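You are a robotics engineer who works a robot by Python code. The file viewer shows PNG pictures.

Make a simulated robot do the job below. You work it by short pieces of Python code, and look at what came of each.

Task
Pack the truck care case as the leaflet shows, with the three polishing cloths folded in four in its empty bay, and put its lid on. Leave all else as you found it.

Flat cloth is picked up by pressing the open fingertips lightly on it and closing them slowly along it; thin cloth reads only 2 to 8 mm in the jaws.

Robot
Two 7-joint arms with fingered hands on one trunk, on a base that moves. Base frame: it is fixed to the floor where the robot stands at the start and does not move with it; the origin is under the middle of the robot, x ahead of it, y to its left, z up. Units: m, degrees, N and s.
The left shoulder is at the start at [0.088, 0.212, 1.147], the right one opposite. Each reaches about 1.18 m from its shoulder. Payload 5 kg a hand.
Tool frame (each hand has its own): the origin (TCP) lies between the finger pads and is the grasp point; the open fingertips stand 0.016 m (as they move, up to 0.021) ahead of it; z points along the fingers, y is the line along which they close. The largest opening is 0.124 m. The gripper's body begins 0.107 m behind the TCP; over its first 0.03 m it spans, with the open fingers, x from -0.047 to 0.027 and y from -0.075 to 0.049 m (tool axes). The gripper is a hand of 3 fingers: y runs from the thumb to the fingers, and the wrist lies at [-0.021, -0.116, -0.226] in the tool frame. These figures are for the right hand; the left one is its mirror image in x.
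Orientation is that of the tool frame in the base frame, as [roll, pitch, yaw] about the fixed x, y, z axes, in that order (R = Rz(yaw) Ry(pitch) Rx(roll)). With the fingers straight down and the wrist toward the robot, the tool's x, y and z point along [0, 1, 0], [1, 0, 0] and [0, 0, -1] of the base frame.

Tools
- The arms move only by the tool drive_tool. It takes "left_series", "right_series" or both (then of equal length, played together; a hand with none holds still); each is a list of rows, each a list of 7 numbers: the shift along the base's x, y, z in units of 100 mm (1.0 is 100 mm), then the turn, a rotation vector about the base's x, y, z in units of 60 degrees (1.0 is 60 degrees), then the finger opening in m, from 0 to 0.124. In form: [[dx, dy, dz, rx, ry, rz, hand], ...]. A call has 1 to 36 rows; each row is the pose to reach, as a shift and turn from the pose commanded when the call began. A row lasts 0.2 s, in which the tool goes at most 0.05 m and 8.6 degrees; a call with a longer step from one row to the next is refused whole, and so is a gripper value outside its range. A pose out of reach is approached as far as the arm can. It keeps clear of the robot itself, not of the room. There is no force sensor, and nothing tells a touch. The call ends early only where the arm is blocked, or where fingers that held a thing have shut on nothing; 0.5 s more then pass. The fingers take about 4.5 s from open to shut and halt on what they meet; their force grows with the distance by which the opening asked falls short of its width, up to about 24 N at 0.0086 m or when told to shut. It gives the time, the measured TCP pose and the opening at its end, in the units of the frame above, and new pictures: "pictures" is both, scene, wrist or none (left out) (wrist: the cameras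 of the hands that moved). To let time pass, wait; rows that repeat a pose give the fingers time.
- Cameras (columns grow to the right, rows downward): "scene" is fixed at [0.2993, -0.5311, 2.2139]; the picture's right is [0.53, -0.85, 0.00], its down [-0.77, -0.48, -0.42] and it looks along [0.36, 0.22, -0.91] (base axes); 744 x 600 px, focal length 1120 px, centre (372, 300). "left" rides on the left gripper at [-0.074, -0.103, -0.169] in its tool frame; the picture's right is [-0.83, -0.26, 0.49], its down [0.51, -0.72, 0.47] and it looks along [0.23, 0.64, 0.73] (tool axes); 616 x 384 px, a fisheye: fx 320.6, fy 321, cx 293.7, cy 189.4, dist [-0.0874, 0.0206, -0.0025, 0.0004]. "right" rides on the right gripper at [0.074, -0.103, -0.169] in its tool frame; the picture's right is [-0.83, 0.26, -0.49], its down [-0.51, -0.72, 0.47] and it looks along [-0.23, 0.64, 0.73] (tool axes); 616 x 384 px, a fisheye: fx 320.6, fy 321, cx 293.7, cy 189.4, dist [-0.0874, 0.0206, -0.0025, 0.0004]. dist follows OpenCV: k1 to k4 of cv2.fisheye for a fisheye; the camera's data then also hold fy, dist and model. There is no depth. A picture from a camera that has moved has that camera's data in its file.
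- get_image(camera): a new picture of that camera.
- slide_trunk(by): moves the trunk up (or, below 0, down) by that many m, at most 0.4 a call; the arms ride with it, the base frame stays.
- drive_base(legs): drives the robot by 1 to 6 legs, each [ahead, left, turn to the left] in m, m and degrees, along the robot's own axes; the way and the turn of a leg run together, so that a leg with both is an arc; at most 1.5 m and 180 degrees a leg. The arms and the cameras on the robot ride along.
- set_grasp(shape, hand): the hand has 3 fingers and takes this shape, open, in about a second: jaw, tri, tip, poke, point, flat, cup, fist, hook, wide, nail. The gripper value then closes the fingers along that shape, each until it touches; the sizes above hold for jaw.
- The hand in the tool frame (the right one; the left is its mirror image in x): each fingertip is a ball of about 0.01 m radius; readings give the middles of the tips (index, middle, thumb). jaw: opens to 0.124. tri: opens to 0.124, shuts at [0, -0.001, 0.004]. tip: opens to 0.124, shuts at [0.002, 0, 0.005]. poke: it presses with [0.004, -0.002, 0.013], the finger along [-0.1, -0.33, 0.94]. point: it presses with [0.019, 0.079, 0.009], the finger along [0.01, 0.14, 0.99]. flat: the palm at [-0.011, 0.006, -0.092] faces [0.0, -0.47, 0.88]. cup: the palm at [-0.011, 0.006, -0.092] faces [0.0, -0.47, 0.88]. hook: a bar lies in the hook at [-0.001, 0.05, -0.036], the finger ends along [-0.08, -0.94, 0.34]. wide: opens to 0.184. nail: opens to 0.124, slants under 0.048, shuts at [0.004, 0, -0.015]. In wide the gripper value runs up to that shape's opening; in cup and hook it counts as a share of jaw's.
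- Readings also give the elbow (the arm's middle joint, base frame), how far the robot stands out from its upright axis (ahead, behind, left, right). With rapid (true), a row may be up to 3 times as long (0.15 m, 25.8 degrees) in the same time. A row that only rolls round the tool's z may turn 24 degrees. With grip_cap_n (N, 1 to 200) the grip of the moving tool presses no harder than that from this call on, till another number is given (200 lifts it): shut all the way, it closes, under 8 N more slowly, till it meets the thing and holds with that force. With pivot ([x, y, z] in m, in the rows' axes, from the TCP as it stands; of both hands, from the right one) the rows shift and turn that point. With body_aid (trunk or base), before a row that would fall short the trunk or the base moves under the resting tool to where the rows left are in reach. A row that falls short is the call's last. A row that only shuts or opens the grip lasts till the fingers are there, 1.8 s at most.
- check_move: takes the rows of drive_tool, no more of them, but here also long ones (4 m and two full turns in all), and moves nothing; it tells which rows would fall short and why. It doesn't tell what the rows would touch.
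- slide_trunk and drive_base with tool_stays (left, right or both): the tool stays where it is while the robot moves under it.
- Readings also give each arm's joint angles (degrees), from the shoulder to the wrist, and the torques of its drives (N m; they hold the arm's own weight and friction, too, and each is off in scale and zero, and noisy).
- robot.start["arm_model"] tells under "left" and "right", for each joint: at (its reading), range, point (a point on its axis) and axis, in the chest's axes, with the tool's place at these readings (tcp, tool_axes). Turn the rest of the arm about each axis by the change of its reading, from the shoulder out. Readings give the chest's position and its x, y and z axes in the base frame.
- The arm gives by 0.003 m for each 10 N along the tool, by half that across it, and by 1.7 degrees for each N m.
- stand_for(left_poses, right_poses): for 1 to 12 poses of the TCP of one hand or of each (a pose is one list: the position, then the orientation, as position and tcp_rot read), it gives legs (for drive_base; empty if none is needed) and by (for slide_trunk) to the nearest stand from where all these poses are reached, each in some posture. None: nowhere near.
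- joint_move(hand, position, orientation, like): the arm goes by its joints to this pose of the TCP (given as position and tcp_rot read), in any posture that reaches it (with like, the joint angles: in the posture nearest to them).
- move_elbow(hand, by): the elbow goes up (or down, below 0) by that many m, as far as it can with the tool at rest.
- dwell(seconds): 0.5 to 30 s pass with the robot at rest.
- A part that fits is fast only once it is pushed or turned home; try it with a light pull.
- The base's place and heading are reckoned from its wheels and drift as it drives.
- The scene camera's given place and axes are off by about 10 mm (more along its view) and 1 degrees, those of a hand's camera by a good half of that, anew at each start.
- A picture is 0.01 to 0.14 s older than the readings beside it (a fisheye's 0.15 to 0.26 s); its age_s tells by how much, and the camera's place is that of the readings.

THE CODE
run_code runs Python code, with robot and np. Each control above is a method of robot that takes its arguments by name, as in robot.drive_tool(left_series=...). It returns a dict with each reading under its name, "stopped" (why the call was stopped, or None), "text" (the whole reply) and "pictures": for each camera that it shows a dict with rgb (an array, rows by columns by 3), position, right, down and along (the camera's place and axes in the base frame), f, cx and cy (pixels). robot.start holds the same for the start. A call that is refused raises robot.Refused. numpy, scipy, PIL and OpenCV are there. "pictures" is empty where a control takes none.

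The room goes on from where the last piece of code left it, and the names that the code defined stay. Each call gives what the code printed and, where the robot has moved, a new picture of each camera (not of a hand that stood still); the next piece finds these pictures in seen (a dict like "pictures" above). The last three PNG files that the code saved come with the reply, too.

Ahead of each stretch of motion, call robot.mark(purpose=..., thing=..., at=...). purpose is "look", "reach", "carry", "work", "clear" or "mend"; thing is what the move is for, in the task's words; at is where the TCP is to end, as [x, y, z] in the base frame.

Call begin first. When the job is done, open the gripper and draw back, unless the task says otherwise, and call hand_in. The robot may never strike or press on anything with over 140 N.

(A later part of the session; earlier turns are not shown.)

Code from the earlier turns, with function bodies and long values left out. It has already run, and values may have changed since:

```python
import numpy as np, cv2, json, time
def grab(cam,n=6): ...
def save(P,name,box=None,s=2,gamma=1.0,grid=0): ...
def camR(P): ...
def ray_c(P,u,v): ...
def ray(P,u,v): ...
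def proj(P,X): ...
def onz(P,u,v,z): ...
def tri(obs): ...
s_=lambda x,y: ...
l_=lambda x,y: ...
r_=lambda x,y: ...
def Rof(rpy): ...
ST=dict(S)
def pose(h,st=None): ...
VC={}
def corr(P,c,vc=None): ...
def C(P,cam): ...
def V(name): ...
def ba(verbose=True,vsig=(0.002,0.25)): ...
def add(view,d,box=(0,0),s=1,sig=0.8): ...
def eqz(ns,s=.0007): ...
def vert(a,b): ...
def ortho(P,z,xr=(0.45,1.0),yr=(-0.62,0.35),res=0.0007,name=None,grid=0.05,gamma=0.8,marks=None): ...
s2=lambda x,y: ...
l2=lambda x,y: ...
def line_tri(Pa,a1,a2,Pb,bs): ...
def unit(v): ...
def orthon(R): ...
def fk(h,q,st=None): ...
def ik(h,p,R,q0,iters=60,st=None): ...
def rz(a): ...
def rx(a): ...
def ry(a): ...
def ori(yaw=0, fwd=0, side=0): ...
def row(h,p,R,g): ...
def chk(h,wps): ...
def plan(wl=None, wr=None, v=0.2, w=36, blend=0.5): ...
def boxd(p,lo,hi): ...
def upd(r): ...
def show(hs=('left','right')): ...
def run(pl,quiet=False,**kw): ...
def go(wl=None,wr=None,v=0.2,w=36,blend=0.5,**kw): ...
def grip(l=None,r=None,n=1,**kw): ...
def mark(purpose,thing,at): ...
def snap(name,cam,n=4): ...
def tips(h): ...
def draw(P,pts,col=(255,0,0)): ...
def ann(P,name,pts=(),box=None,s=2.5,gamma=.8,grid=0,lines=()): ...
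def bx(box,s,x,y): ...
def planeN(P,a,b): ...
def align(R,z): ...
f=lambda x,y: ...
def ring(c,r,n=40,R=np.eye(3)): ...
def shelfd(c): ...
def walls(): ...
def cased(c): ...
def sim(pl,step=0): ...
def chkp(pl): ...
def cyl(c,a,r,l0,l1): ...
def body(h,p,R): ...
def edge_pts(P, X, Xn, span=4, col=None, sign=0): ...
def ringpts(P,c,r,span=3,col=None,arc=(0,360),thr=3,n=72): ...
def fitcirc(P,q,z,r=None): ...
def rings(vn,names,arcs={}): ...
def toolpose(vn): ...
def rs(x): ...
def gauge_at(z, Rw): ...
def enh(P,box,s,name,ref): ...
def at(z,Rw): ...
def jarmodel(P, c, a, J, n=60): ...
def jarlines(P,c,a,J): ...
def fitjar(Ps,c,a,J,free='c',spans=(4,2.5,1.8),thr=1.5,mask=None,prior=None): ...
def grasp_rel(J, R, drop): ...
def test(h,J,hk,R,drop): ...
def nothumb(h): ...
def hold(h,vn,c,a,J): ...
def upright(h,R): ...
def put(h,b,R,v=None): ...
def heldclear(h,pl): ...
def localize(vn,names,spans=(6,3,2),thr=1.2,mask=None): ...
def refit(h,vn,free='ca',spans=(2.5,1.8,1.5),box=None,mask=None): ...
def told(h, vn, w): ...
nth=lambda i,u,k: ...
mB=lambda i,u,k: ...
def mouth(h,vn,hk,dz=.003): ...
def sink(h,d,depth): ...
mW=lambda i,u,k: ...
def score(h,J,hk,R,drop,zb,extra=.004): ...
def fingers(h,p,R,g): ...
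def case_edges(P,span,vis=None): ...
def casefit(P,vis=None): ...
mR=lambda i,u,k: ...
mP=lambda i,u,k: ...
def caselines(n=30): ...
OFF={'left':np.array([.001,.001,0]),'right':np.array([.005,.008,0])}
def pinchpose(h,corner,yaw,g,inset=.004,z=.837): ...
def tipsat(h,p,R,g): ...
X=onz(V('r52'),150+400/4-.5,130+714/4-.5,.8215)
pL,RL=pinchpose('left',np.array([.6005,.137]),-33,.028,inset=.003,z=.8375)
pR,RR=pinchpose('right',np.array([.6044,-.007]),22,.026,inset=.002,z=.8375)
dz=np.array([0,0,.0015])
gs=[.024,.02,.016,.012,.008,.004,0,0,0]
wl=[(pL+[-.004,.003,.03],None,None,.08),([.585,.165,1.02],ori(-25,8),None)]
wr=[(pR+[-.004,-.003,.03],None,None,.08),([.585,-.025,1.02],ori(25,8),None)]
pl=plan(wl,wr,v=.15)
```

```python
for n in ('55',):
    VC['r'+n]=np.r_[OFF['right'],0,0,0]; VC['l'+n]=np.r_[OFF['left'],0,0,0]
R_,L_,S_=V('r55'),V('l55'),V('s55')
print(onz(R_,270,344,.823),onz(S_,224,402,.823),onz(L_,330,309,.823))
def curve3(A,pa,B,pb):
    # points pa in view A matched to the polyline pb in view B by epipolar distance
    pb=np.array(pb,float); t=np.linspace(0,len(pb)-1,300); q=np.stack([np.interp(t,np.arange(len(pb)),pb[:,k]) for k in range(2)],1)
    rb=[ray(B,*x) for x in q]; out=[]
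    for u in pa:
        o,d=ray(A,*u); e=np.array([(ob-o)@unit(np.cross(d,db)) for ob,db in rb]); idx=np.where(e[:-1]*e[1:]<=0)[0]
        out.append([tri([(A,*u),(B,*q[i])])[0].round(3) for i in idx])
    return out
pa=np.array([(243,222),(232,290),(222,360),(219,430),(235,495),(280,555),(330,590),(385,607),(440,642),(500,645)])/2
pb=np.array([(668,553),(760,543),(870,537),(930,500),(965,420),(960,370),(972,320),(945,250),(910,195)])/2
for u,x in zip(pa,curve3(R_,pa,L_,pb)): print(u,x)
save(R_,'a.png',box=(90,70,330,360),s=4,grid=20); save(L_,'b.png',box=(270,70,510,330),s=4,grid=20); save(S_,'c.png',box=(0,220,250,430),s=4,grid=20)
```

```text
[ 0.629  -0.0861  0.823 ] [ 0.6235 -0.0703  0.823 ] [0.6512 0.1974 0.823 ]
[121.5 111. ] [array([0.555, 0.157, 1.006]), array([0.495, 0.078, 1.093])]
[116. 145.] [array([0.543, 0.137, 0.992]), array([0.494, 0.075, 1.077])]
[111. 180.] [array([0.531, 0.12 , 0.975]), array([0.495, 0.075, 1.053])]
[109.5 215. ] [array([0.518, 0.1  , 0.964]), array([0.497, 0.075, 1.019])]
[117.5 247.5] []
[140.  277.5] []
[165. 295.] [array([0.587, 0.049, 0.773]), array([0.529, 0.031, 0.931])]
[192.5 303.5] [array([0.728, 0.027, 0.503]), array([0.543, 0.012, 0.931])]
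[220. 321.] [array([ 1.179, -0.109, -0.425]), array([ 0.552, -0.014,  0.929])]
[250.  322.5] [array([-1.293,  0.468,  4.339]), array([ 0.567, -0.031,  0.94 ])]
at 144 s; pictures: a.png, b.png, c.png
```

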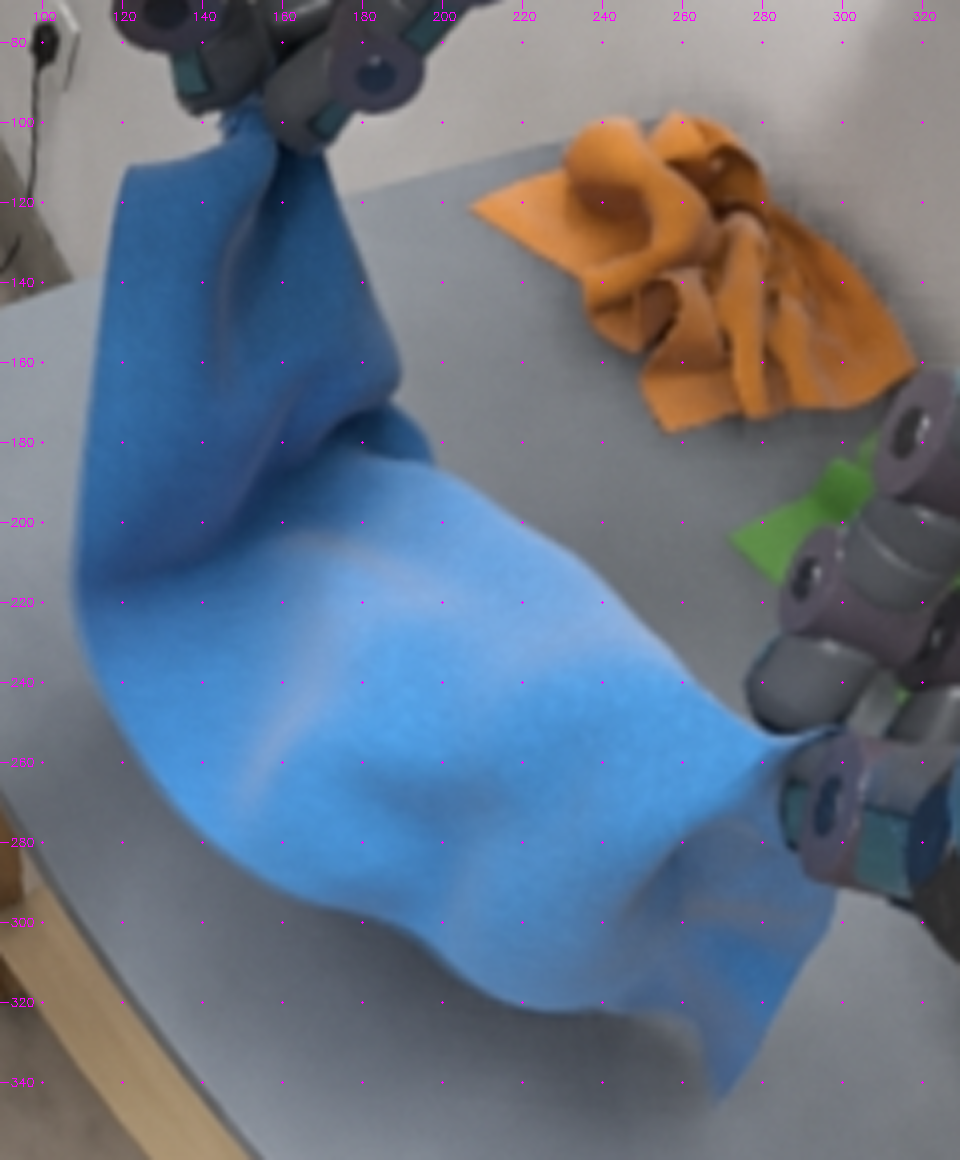

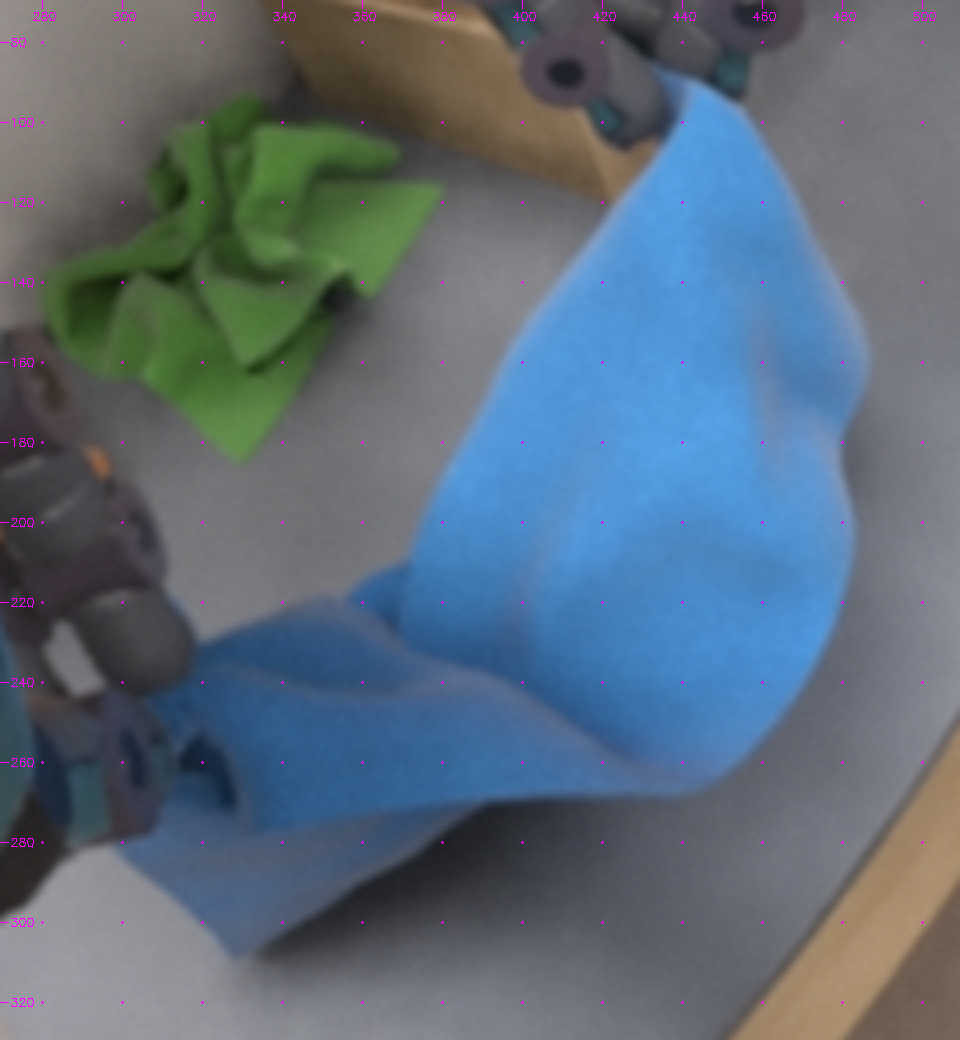

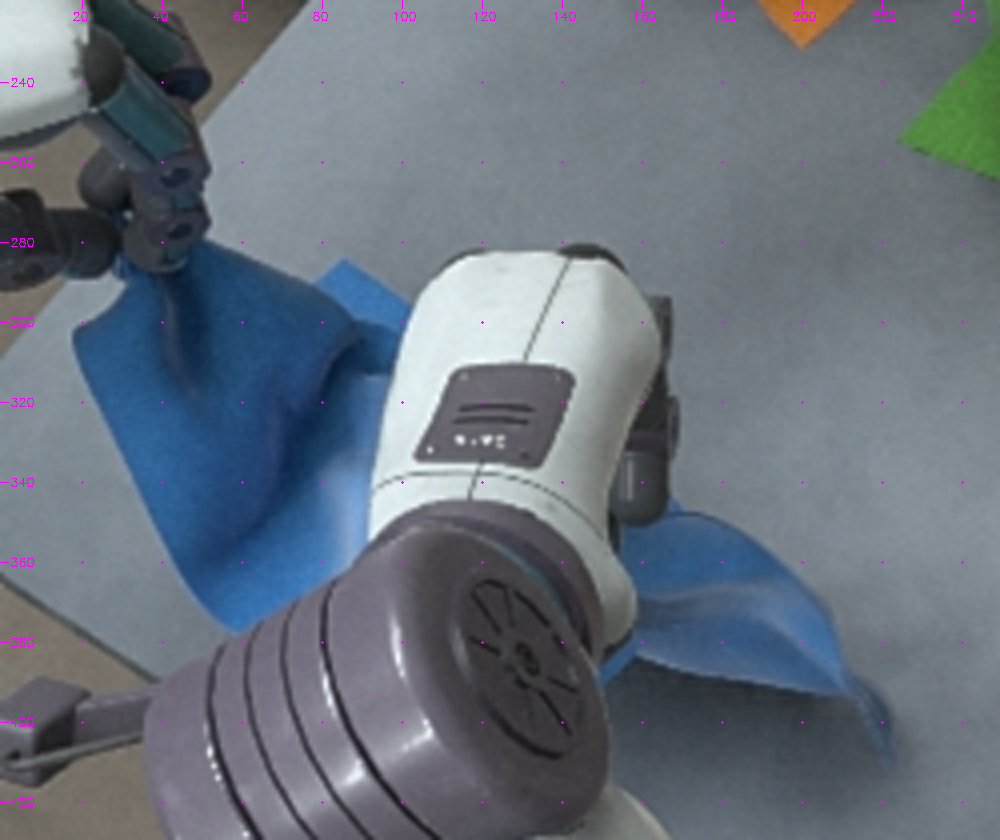

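```python
print(tri([(R_,269.5,344.5),(S_,222,411)]))
print(tri([(R_,262,324),(S_,212,393)]))
print(tri([(L_,329,309),(S_,85.5,284.5)]))
print(tri([(R_,121,111),(S_,18,302),(L_,333,277)]))
print(tri([(R_,189,166),(S_,88,302)]))
pa=[(165,295),(192,303),(220,321),(240,322),(262,324),(269.5,344)]
print(curve3(R_,pa,S_,[(140,378),(160,383),(185,389),(212,393),(222,411)]))
pa=[(298,300),(285,322),(270,344)]
print(curve3(R_,pa,S_,[(160,349),(170,348),(190,356),(205,373),(212,390),(222,411)]))
print(R_['position'],L_['position'])
save(S_,'c.png',box=(140,320,250,430),s=9,grid=10,gamma=.7); save(R_,'a.png',box=(200,240,330,360),s=8,grid=10)
```

```text
(array([ 0.6099, -0.0812,  0.8483]), [array([-1.2,  3.3]), array([ 0.2, -3.4])])
(array([ 0.6219, -0.057 ,  0.8519]), [array([-0.8,  2.7]), array([-0. , -2.7])])
(array([0.668 , 0.2033, 0.8038]), [array([-3.2, -0.4]), array([0.4, 3.1])])
(array([0.5579, 0.1594, 1.0034]), [array([ 1.1, -0.7]), array([-0.2, -0.7]), array([2.4, 1.2])])
(array([0.6122, 0.1077, 0.9611]), [array([0.3, 0.7]), array([-0.4, -0.4])])
[[array([0.721, 0.09 , 0.408])], [array([0.651, 0.022, 0.679])], [array([ 0.642, -0.027,  0.735])], [array([ 0.624, -0.04 ,  0.816])], [array([ 0.59 , -0.044,  0.914])], [array([ 0.609, -0.077,  0.859])]]
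[[array([ 0.62 , -0.049,  0.941])], [array([ 0.618, -0.063,  0.902])], [array([ 0.61 , -0.077,  0.859])]]
[0.4386 0.0034 1.1751] [0.4386 0.156  1.1812]
at 144 s; pictures: c.png, a.png
```

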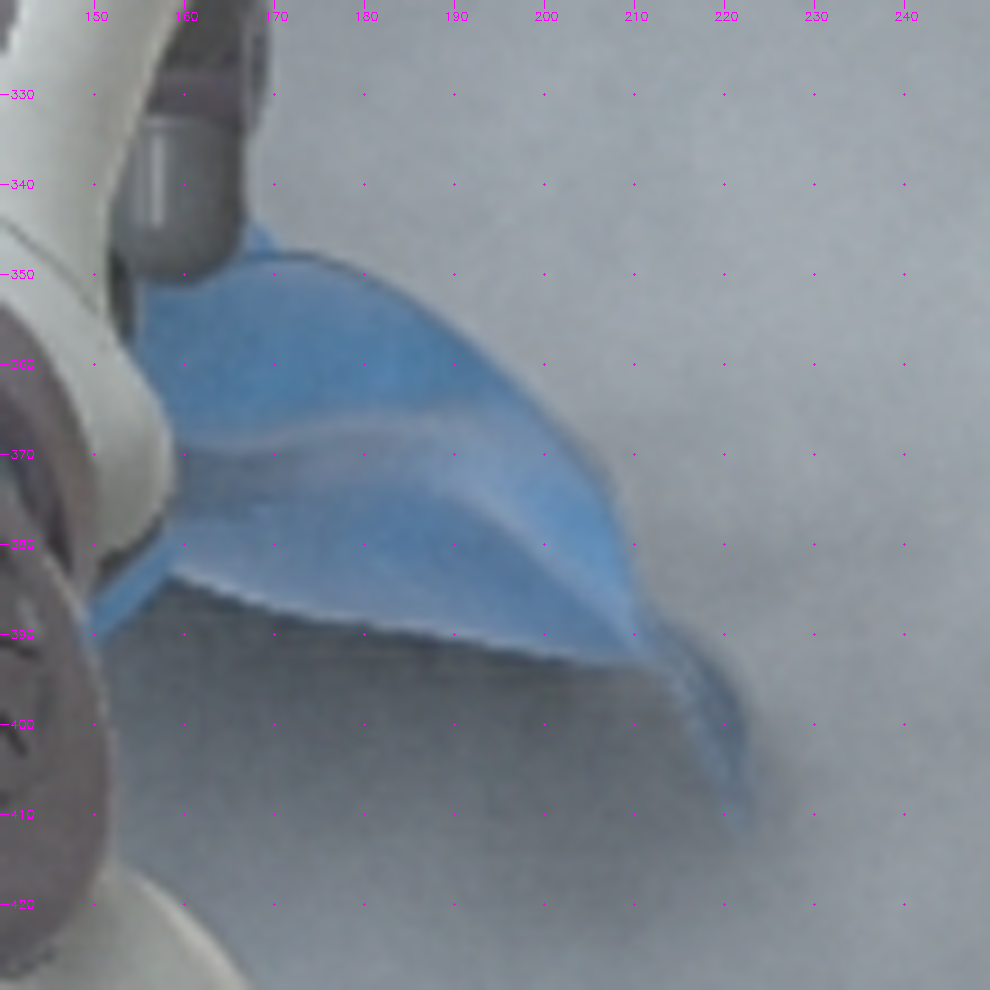

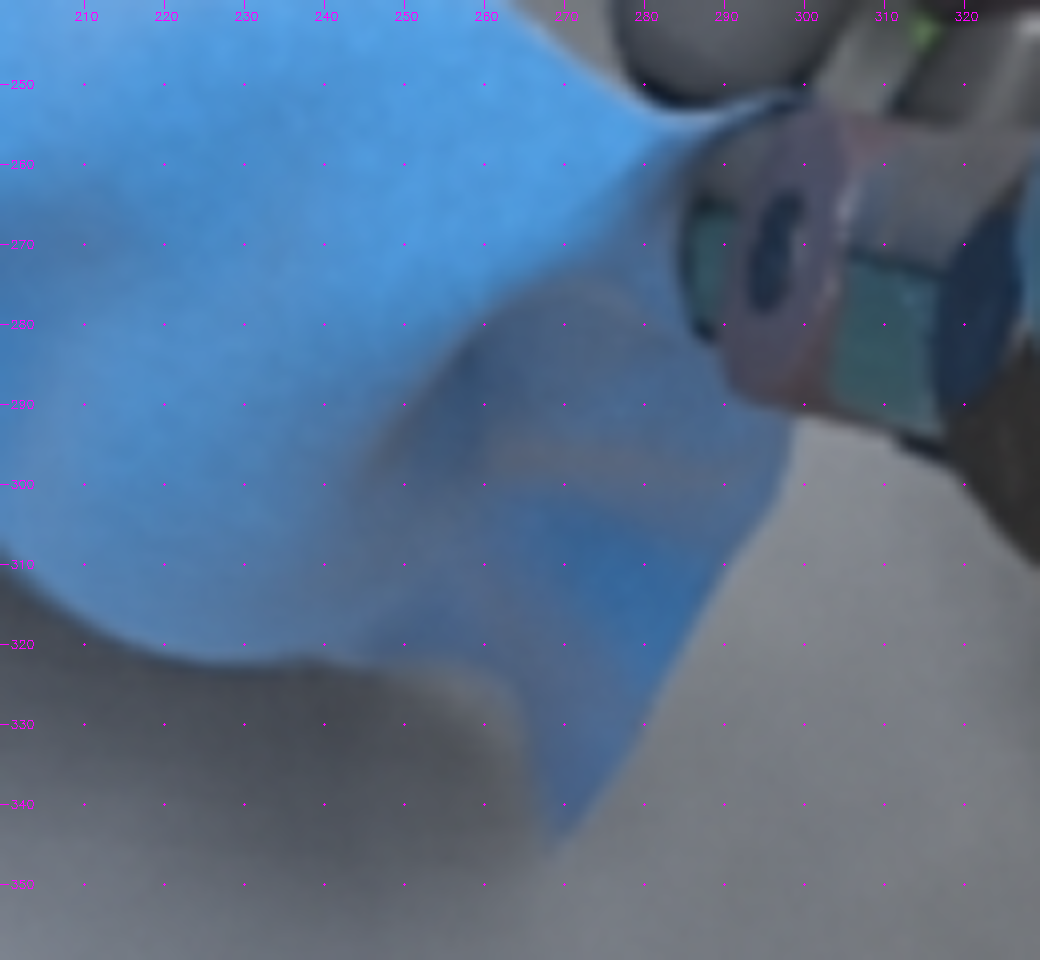

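```python
def snap3(n,k=3):
    snap('r%s'%n,'right',k); snap('l%s'%n,'left',k); snap('s%s'%n,'scene',k)
    VC['r%s'%n]=np.r_[OFF['right'],0,0,0]; VC['l%s'%n]=np.r_[OFF['left'],0,0,0]
    return V('r%s'%n),V('l%s'%n),V('s%s'%n)
R_,L_,S_=snap3(56,5)
save(R_,'a.png',box=(90,70,330,360),s=4,grid=20,gamma=1.2); save(L_,'b.png',box=(270,70,510,330),s=4,grid=20,gamma=1.2); save(S_,'c.png',box=(0,220,250,430),s=4,grid=20)
```

```text
at 145 s; pictures: a.png, b.png, c.png
```

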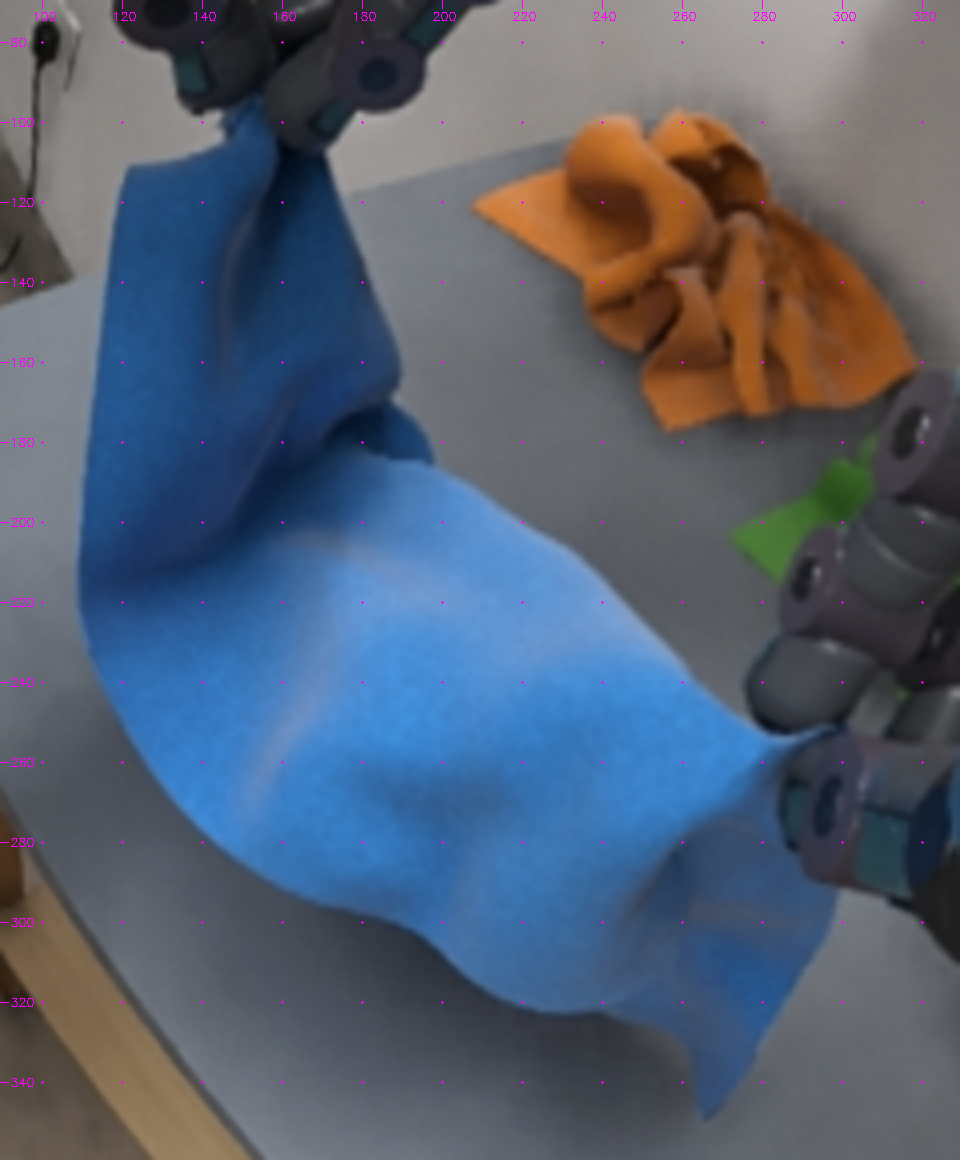

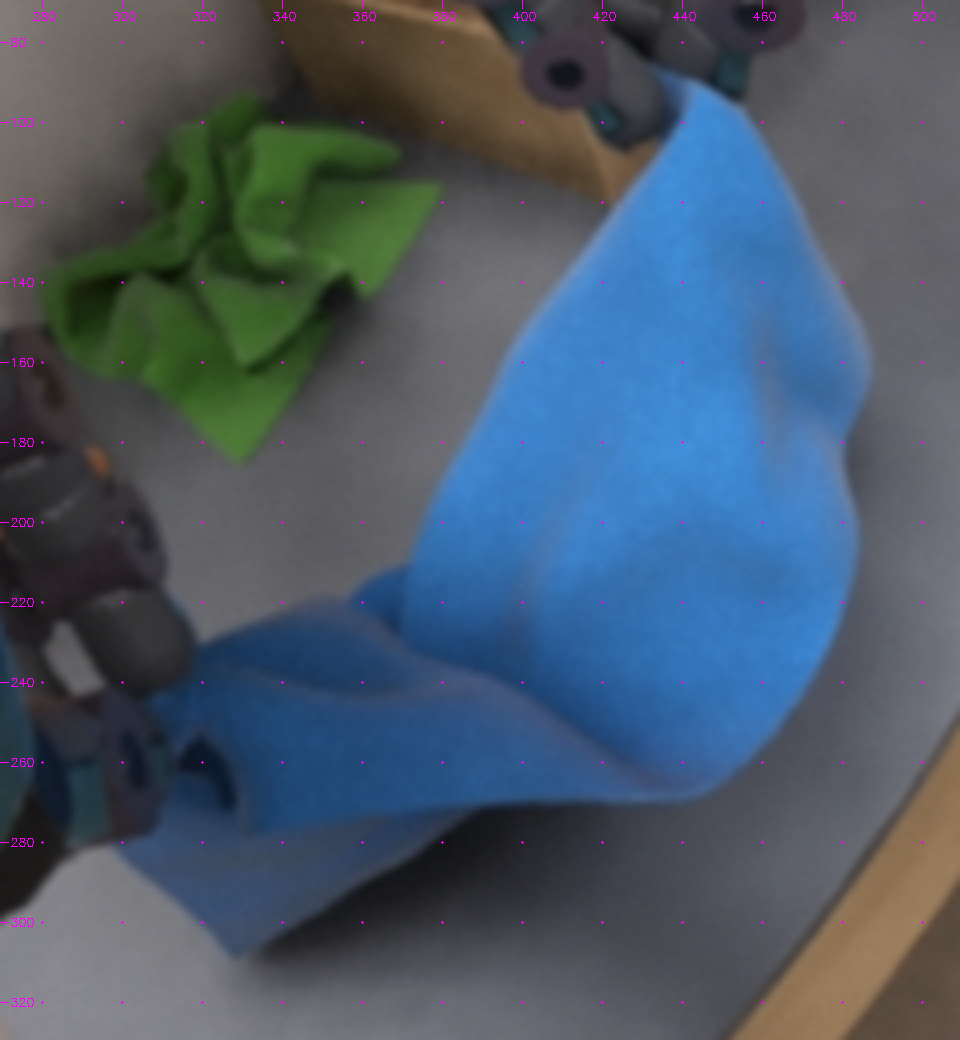

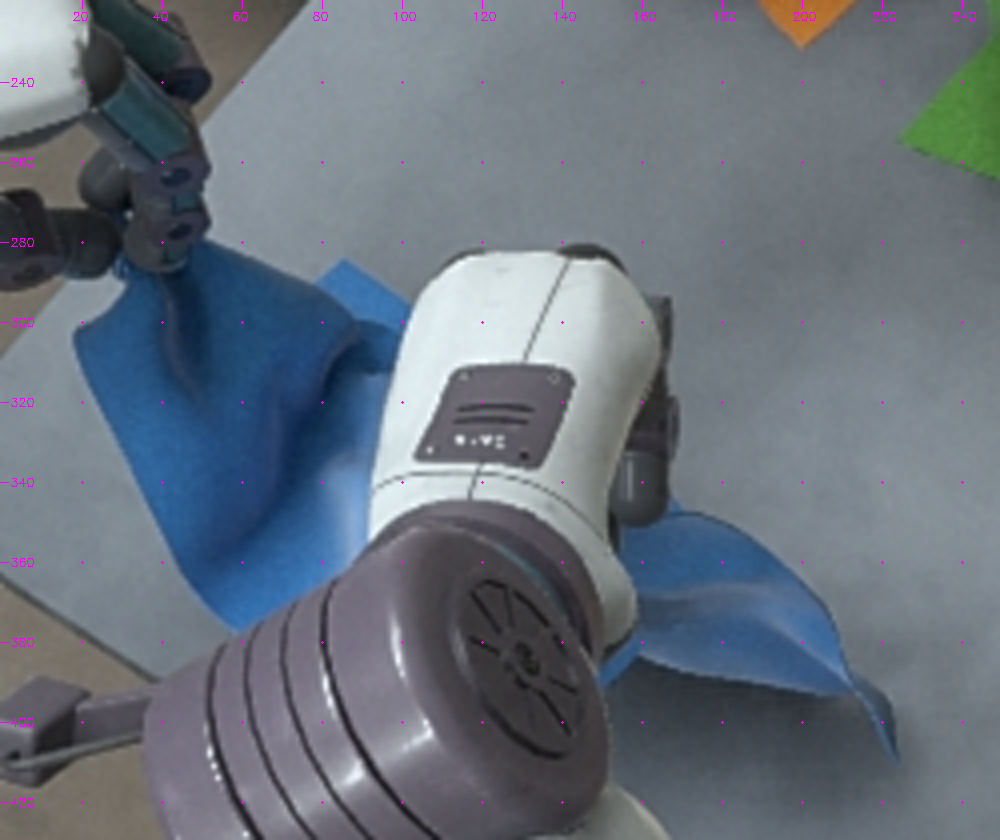

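```python
wl=[([.56,.19,1.115],ori(-20,10),None)]
wr=[([.56,-.045,1.115],ori(20,10),None)]
pl=plan(wl,wr,v=.1); sim(pl)
mark('work','lift and spread the blue cloth',wr[0][0])
run(pl)
R_,L_,S_=snap3(57,3)
save(R_,'a.png',s=2); save(L_,'b.png',s=2)
```

```text
left 8 rows; clear shelf 0.139 case 0.358 fingers-case 0.328 table 0.260; ik err 0.0001; max dq 1 [126.  56. -72. 121.  69. -74.  48.]
right 8 rows; clear shelf 0.135 case 0.245 fingers-case 0.199 table 0.203; ik err 0.0001; max dq 2 [102.  39. -42. 121.  56. -96.  41.]
 hands apart: min 0.114 at row 0, end 0.142
t 147.4 chest [-0.0812, 0.0503, 1.1659]
left pos [0.5589 0.1898 1.1153] dev mm [-1.1 -0.2  0.3] deg [ 0.2  0.2 -0.2] grip 0.0085 q [125.8, 55.9, -71.6, 121.4, 68.8, -74.3, 47.3] elbow [0.2319, 0.6389, 1.183] tau [30.9, -1.69, 21.0, -3.87, -0.8, 1.06, -0.18]
right pos [ 0.5597 -0.0449  1.1156] dev mm [-0.3  0.1  0.6] deg [-0.   0.1  0.1] grip 0.0049 q [101.9, 38.9, -41.3, 121.0, 56.1, -95.9, 40.9] elbow [0.3062, -0.444, 1.0428] tau [40.83, 5.01, 17.84, -0.52, -0.95, 1.4, -0.22]
at 148 s; pictures: scene, right, left, a.png, b.png
```

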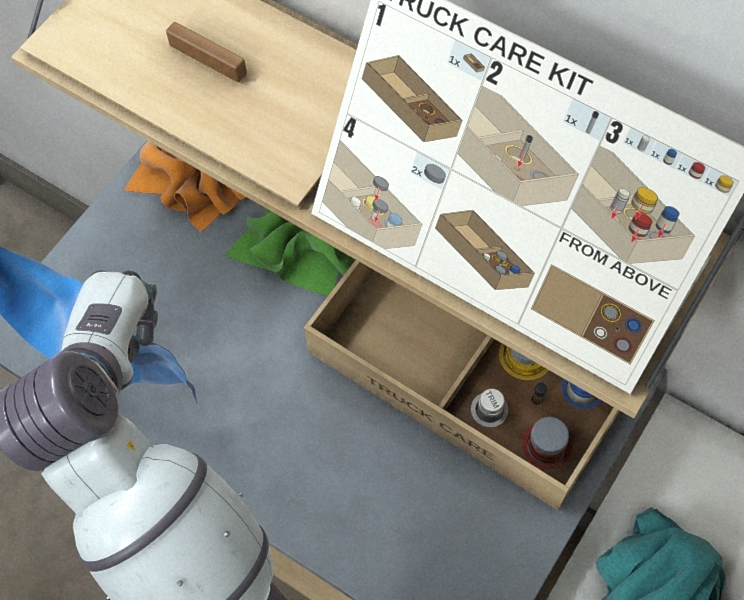

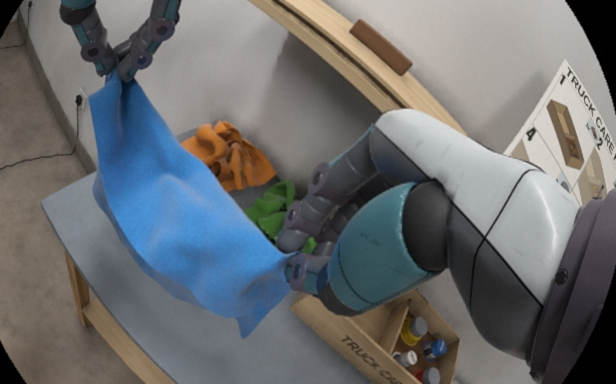

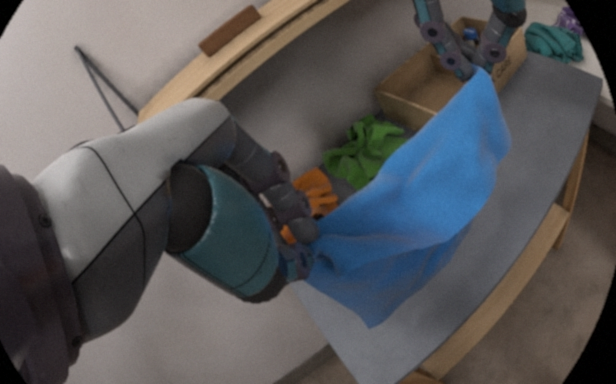

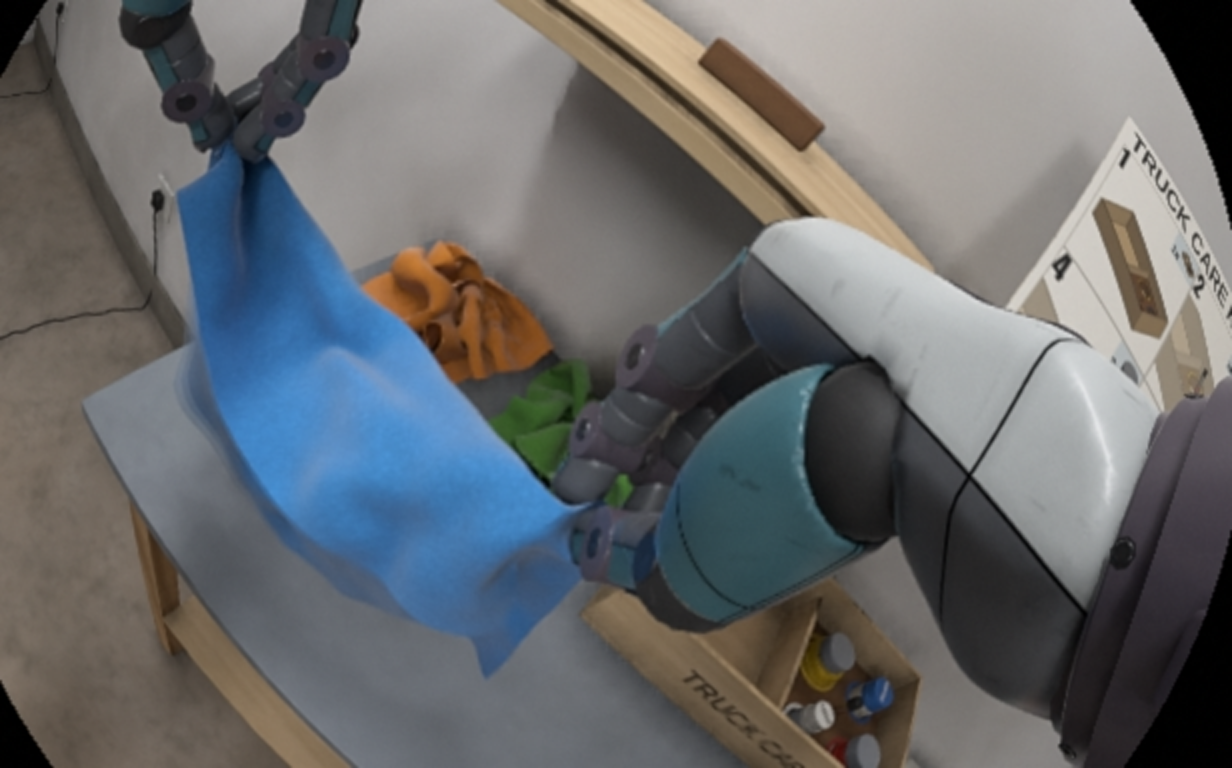

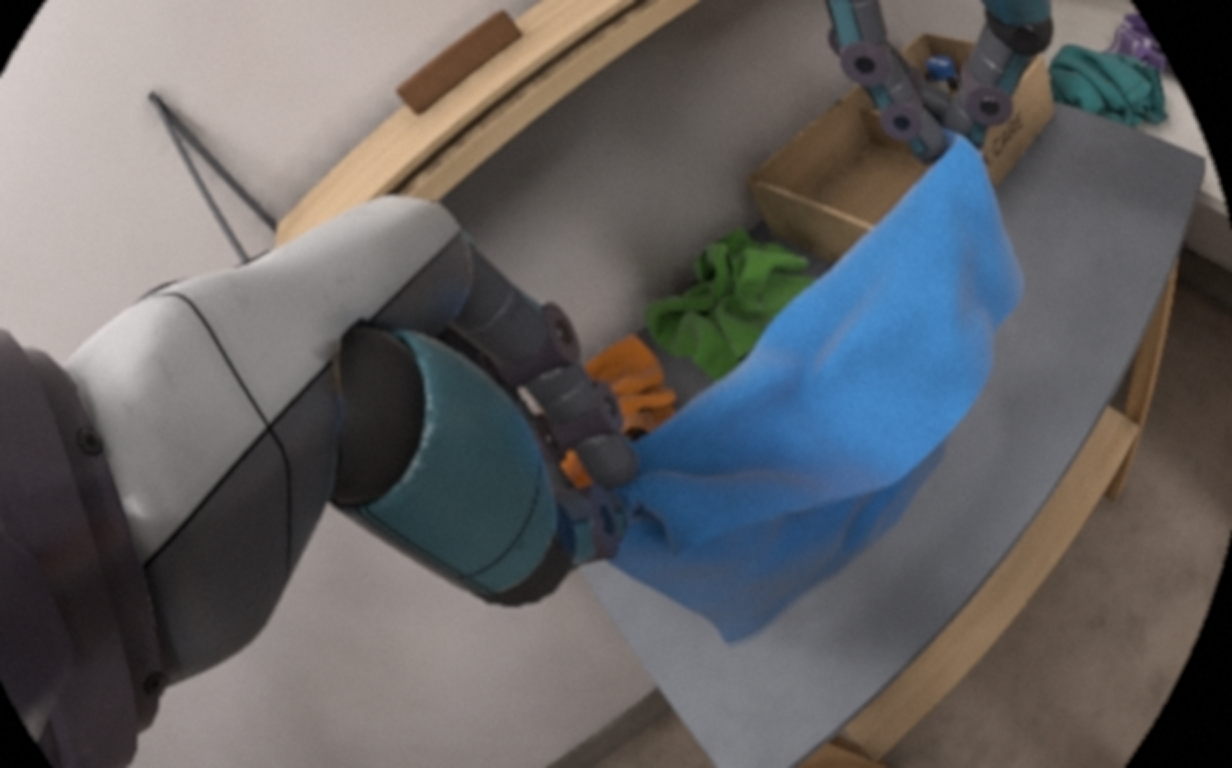

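```python
R_,L_,S_=snap3(58,2)
save(R_,'a.png',box=(70,50,330,360),s=3.7,grid=20,gamma=1.0); save(L_,'b.png',box=(280,50,530,340),s=4,grid=20,gamma=.9); save(S_,'c.png',box=(0,220,250,430),s=4,grid=20)
```

```text
at 149 s; pictures: a.png, b.png, c.png
```

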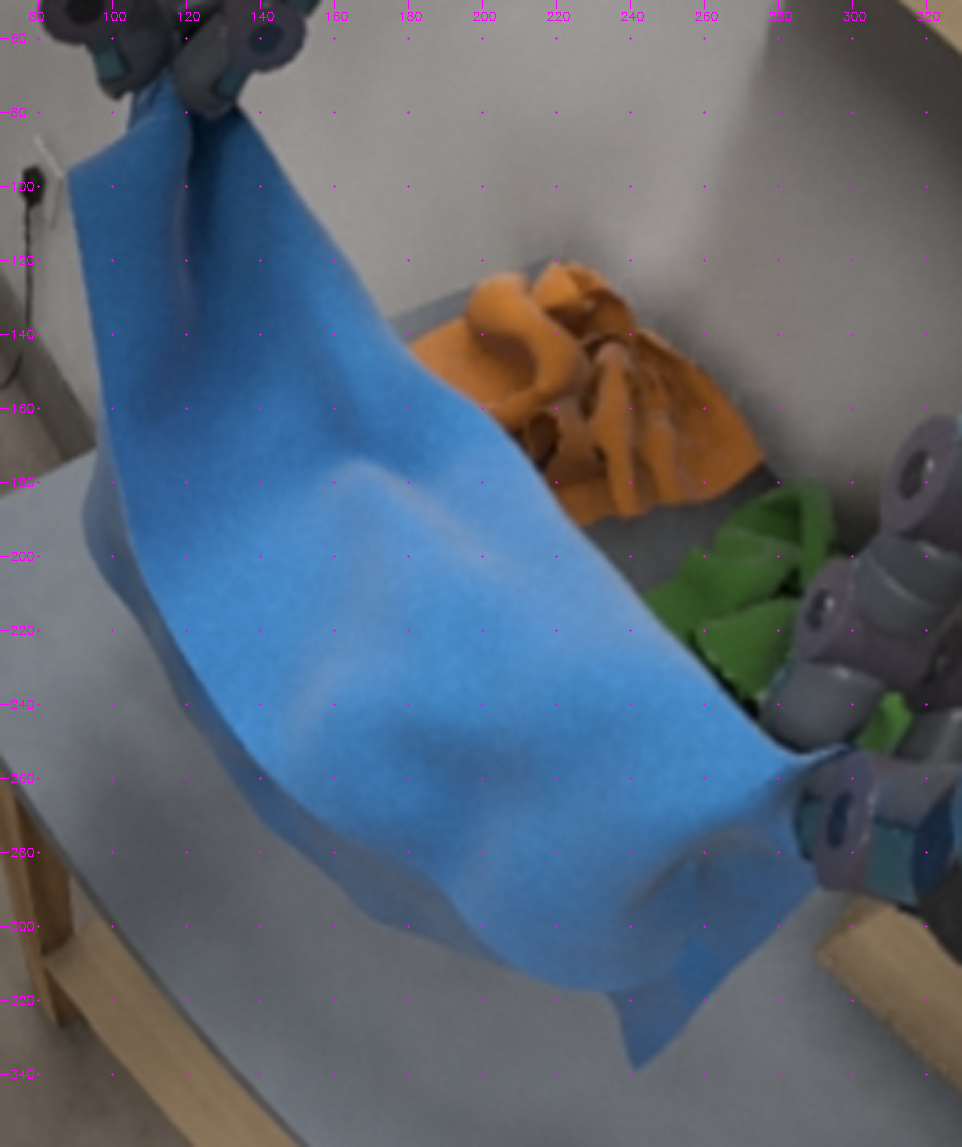

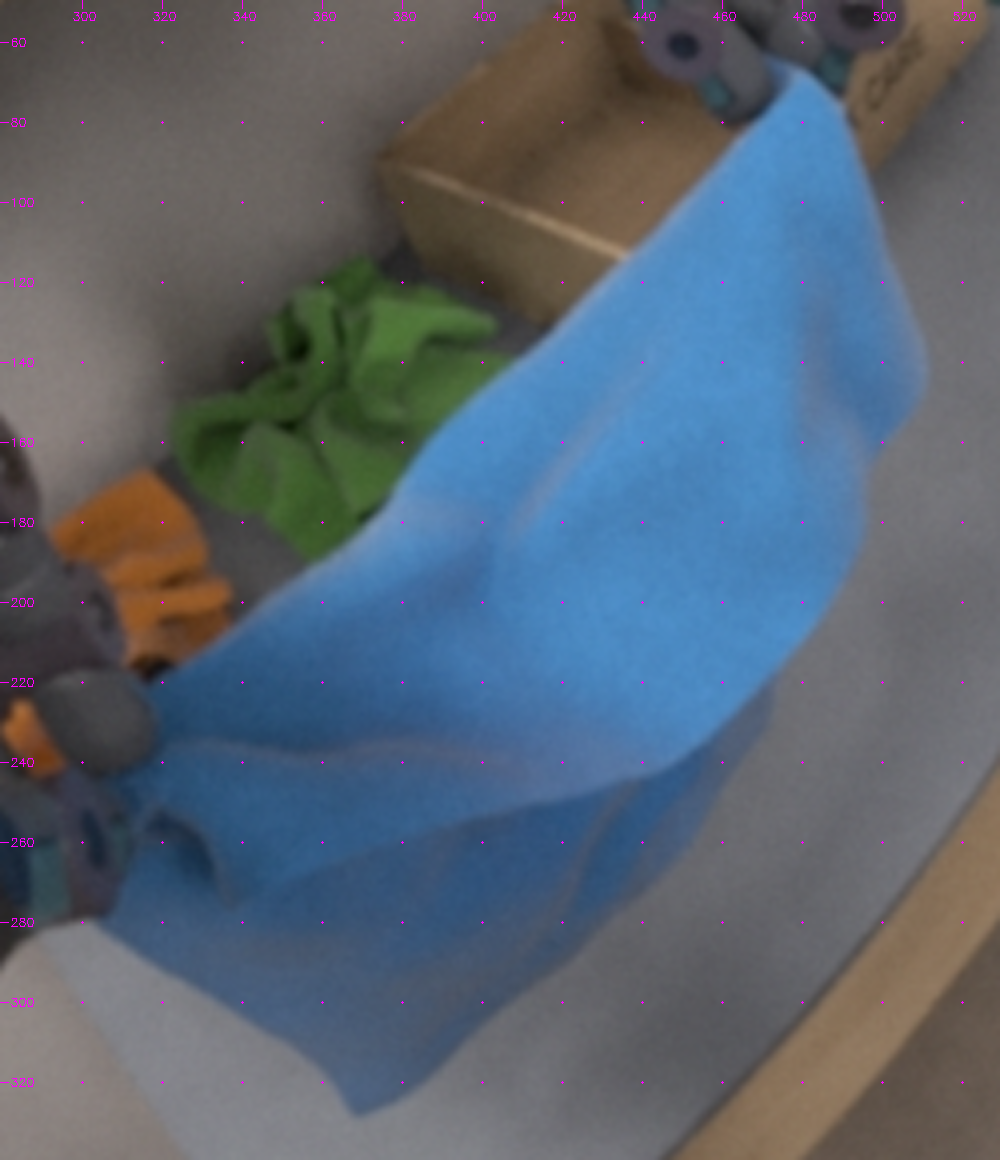

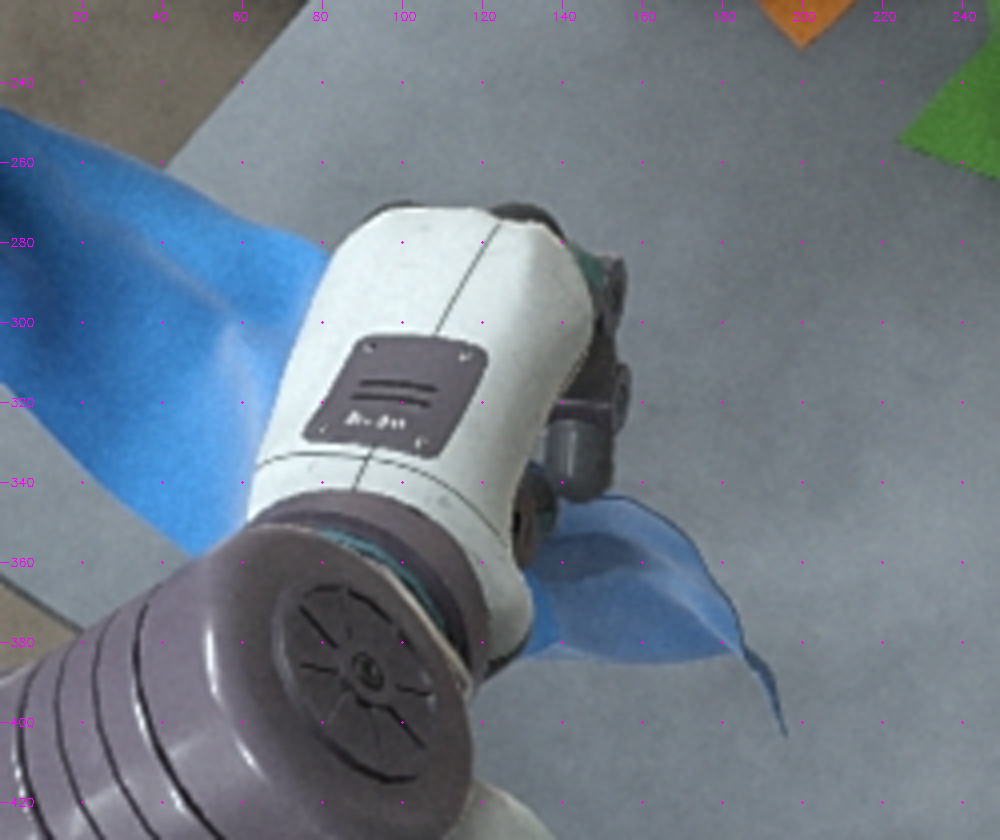

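```python
print('BR',tri([(R_,242,339),(S_,196,404)]))
print('BL',tri([(R_,92,189),(L_,369,328)]))
print('kink',tri([(R_,88,96),(L_,337,276)]))
pa=[(134,79),(150,103),(167,127),(182,144),(205,163),(220,184),(240,210),(262,236),(282,254)]
pb=[(316,220),(340,203),(360,190),(375,178),(388,158),(415,137),(437,113),(460,88),(476,70)]
c=curve3(R_,pa,L_,pb); print(c)
pa=[(92,189),(100,208),(120,240),(145,275),(170,298),(200,309)]
pb=[(369,328),(385,321),(405,302),(430,281),(452,262),(470,232)]
print(curve3(R_,pa,L_,pb))
pa=[(290,290),(268,311),(255,326),(242,339)]
print(curve3(R_,pa,S_,[(140,346),(153,343),(165,349),(178,363),(184,378),(191,388),(196,404)]))
```

```text
BR (array([ 0.5806, -0.0747,  0.9224]), [array([-0.1,  0.4]), array([ 0. , -0.5])])
BL (array([0.5805, 0.2069, 0.8934]), [array([ 0.3, -0.2]), array([0.3, 0.3])])
kink (array([0.5369, 0.1805, 1.0912]), [array([ 1.3, -1.2]), array([1.5, 1.5])])
[[array([0.561, 0.151, 1.121])], [array([0.57 , 0.133, 1.106]), array([0.544, 0.11 , 1.133]), array([0.536, 0.102, 1.141])], [array([0.578, 0.111, 1.094]), array([0.573, 0.108, 1.099]), array([0.539, 0.084, 1.135]), array([0.538, 0.083, 1.135])], [array([0.599, 0.103, 1.072]), array([0.595, 0.1  , 1.077])], [array([0.689, 0.111, 0.985]), array([0.608, 0.077, 1.067]), array([0.601, 0.074, 1.075])], [array([0.695, 0.081, 0.972]), array([0.662, 0.07 , 1.006]), array([0.596, 0.05 , 1.075]), array([0.559, 0.039, 1.113])], [], [], []]
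[[array([0.577, 0.204, 0.899])], [array([0.585, 0.188, 0.866])], [array([0.561, 0.115, 0.909]), array([0.518, 0.08 , 1.011])], [array([0.578, 0.071, 0.855]), array([0.565, 0.065, 0.887])], [array([0.719, 0.049, 0.527]), array([0.588, 0.026, 0.841])], []]
[[array([ 0.587, -0.056,  1.05 ])], [array([ 0.588, -0.063,  0.999])], [array([ 0.586, -0.069,  0.961])], [array([ 0.581, -0.074,  0.923])]]
at 149 s; pictures: none, as the robot has not moved
```

```python
wl=[([.53,.197,1.075],ori(-20,8),None),([.60,.2,1.05],None,None),([.70,.2,.95],ori(-20,10),None),([.765,.2,.865],None,None),([.785,.2,.848],None,None,.06)]
wr=[([.52,-.045,1.05],ori(20,8),None),([.585,-.045,1.02],None,None),([.67,-.045,.93],ori(20,10),None),([.725,-.045,.862],None,None),([.745,-.045,.848],None,None,.06)]
pl=plan(wl,wr,v=.11); sim(pl)
mark('work','lay the blue cloth out flat',wr[-1][0])
run(pl)
R_,L_,S_=snap3(59,2)
save(R_,'a.png',s=2); save(L_,'b.png',s=2)
```

```text
left 23 rows; clear shelf 0.098 case 0.301 fingers-case 0.294 table 0.084; ik err 0.0002; max dq 3 [108.  42. -81.  86.  55. -47.  34.]
right 23 rows; clear shelf 0.127 case 0.051 fingers-case 0.058 table 0.084; ik err 0.0002; max dq 3 [ 87.  33. -51.  94.  40. -65.  27.]
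 hands apart: min 0.142 at row 0, end 0.156
t 154.0 chest [-0.0808, 0.0503, 1.1635]
left pos [0.7841 0.2001 0.8481] dev mm [-0.9  0.1  0.1] deg [-0.1  0.1  0.1] grip 0.0085 q [109.3, 42.1, -82.0, 86.7, 55.8, -46.7, 34.4] elbow [0.3071, 0.555, 1.069] tau [40.79, 3.76, 22.61, 2.43, -0.36, 1.16, -0.26]
right pos [ 0.7439 -0.0448  0.8484] dev mm [-1.1  0.2  0.4] deg [ 0.2  0.1 -0.2] grip 0.0049 q [87.7, 33.2, -50.8, 93.9, 40.5, -65.2, 27.4] elbow [0.2881, -0.4011, 0.9321] tau [46.06, 6.96, 20.47, 6.96, -0.54, 1.8, -0.22]
at 154 s; pictures: scene, right, left, a.png, b.png
```

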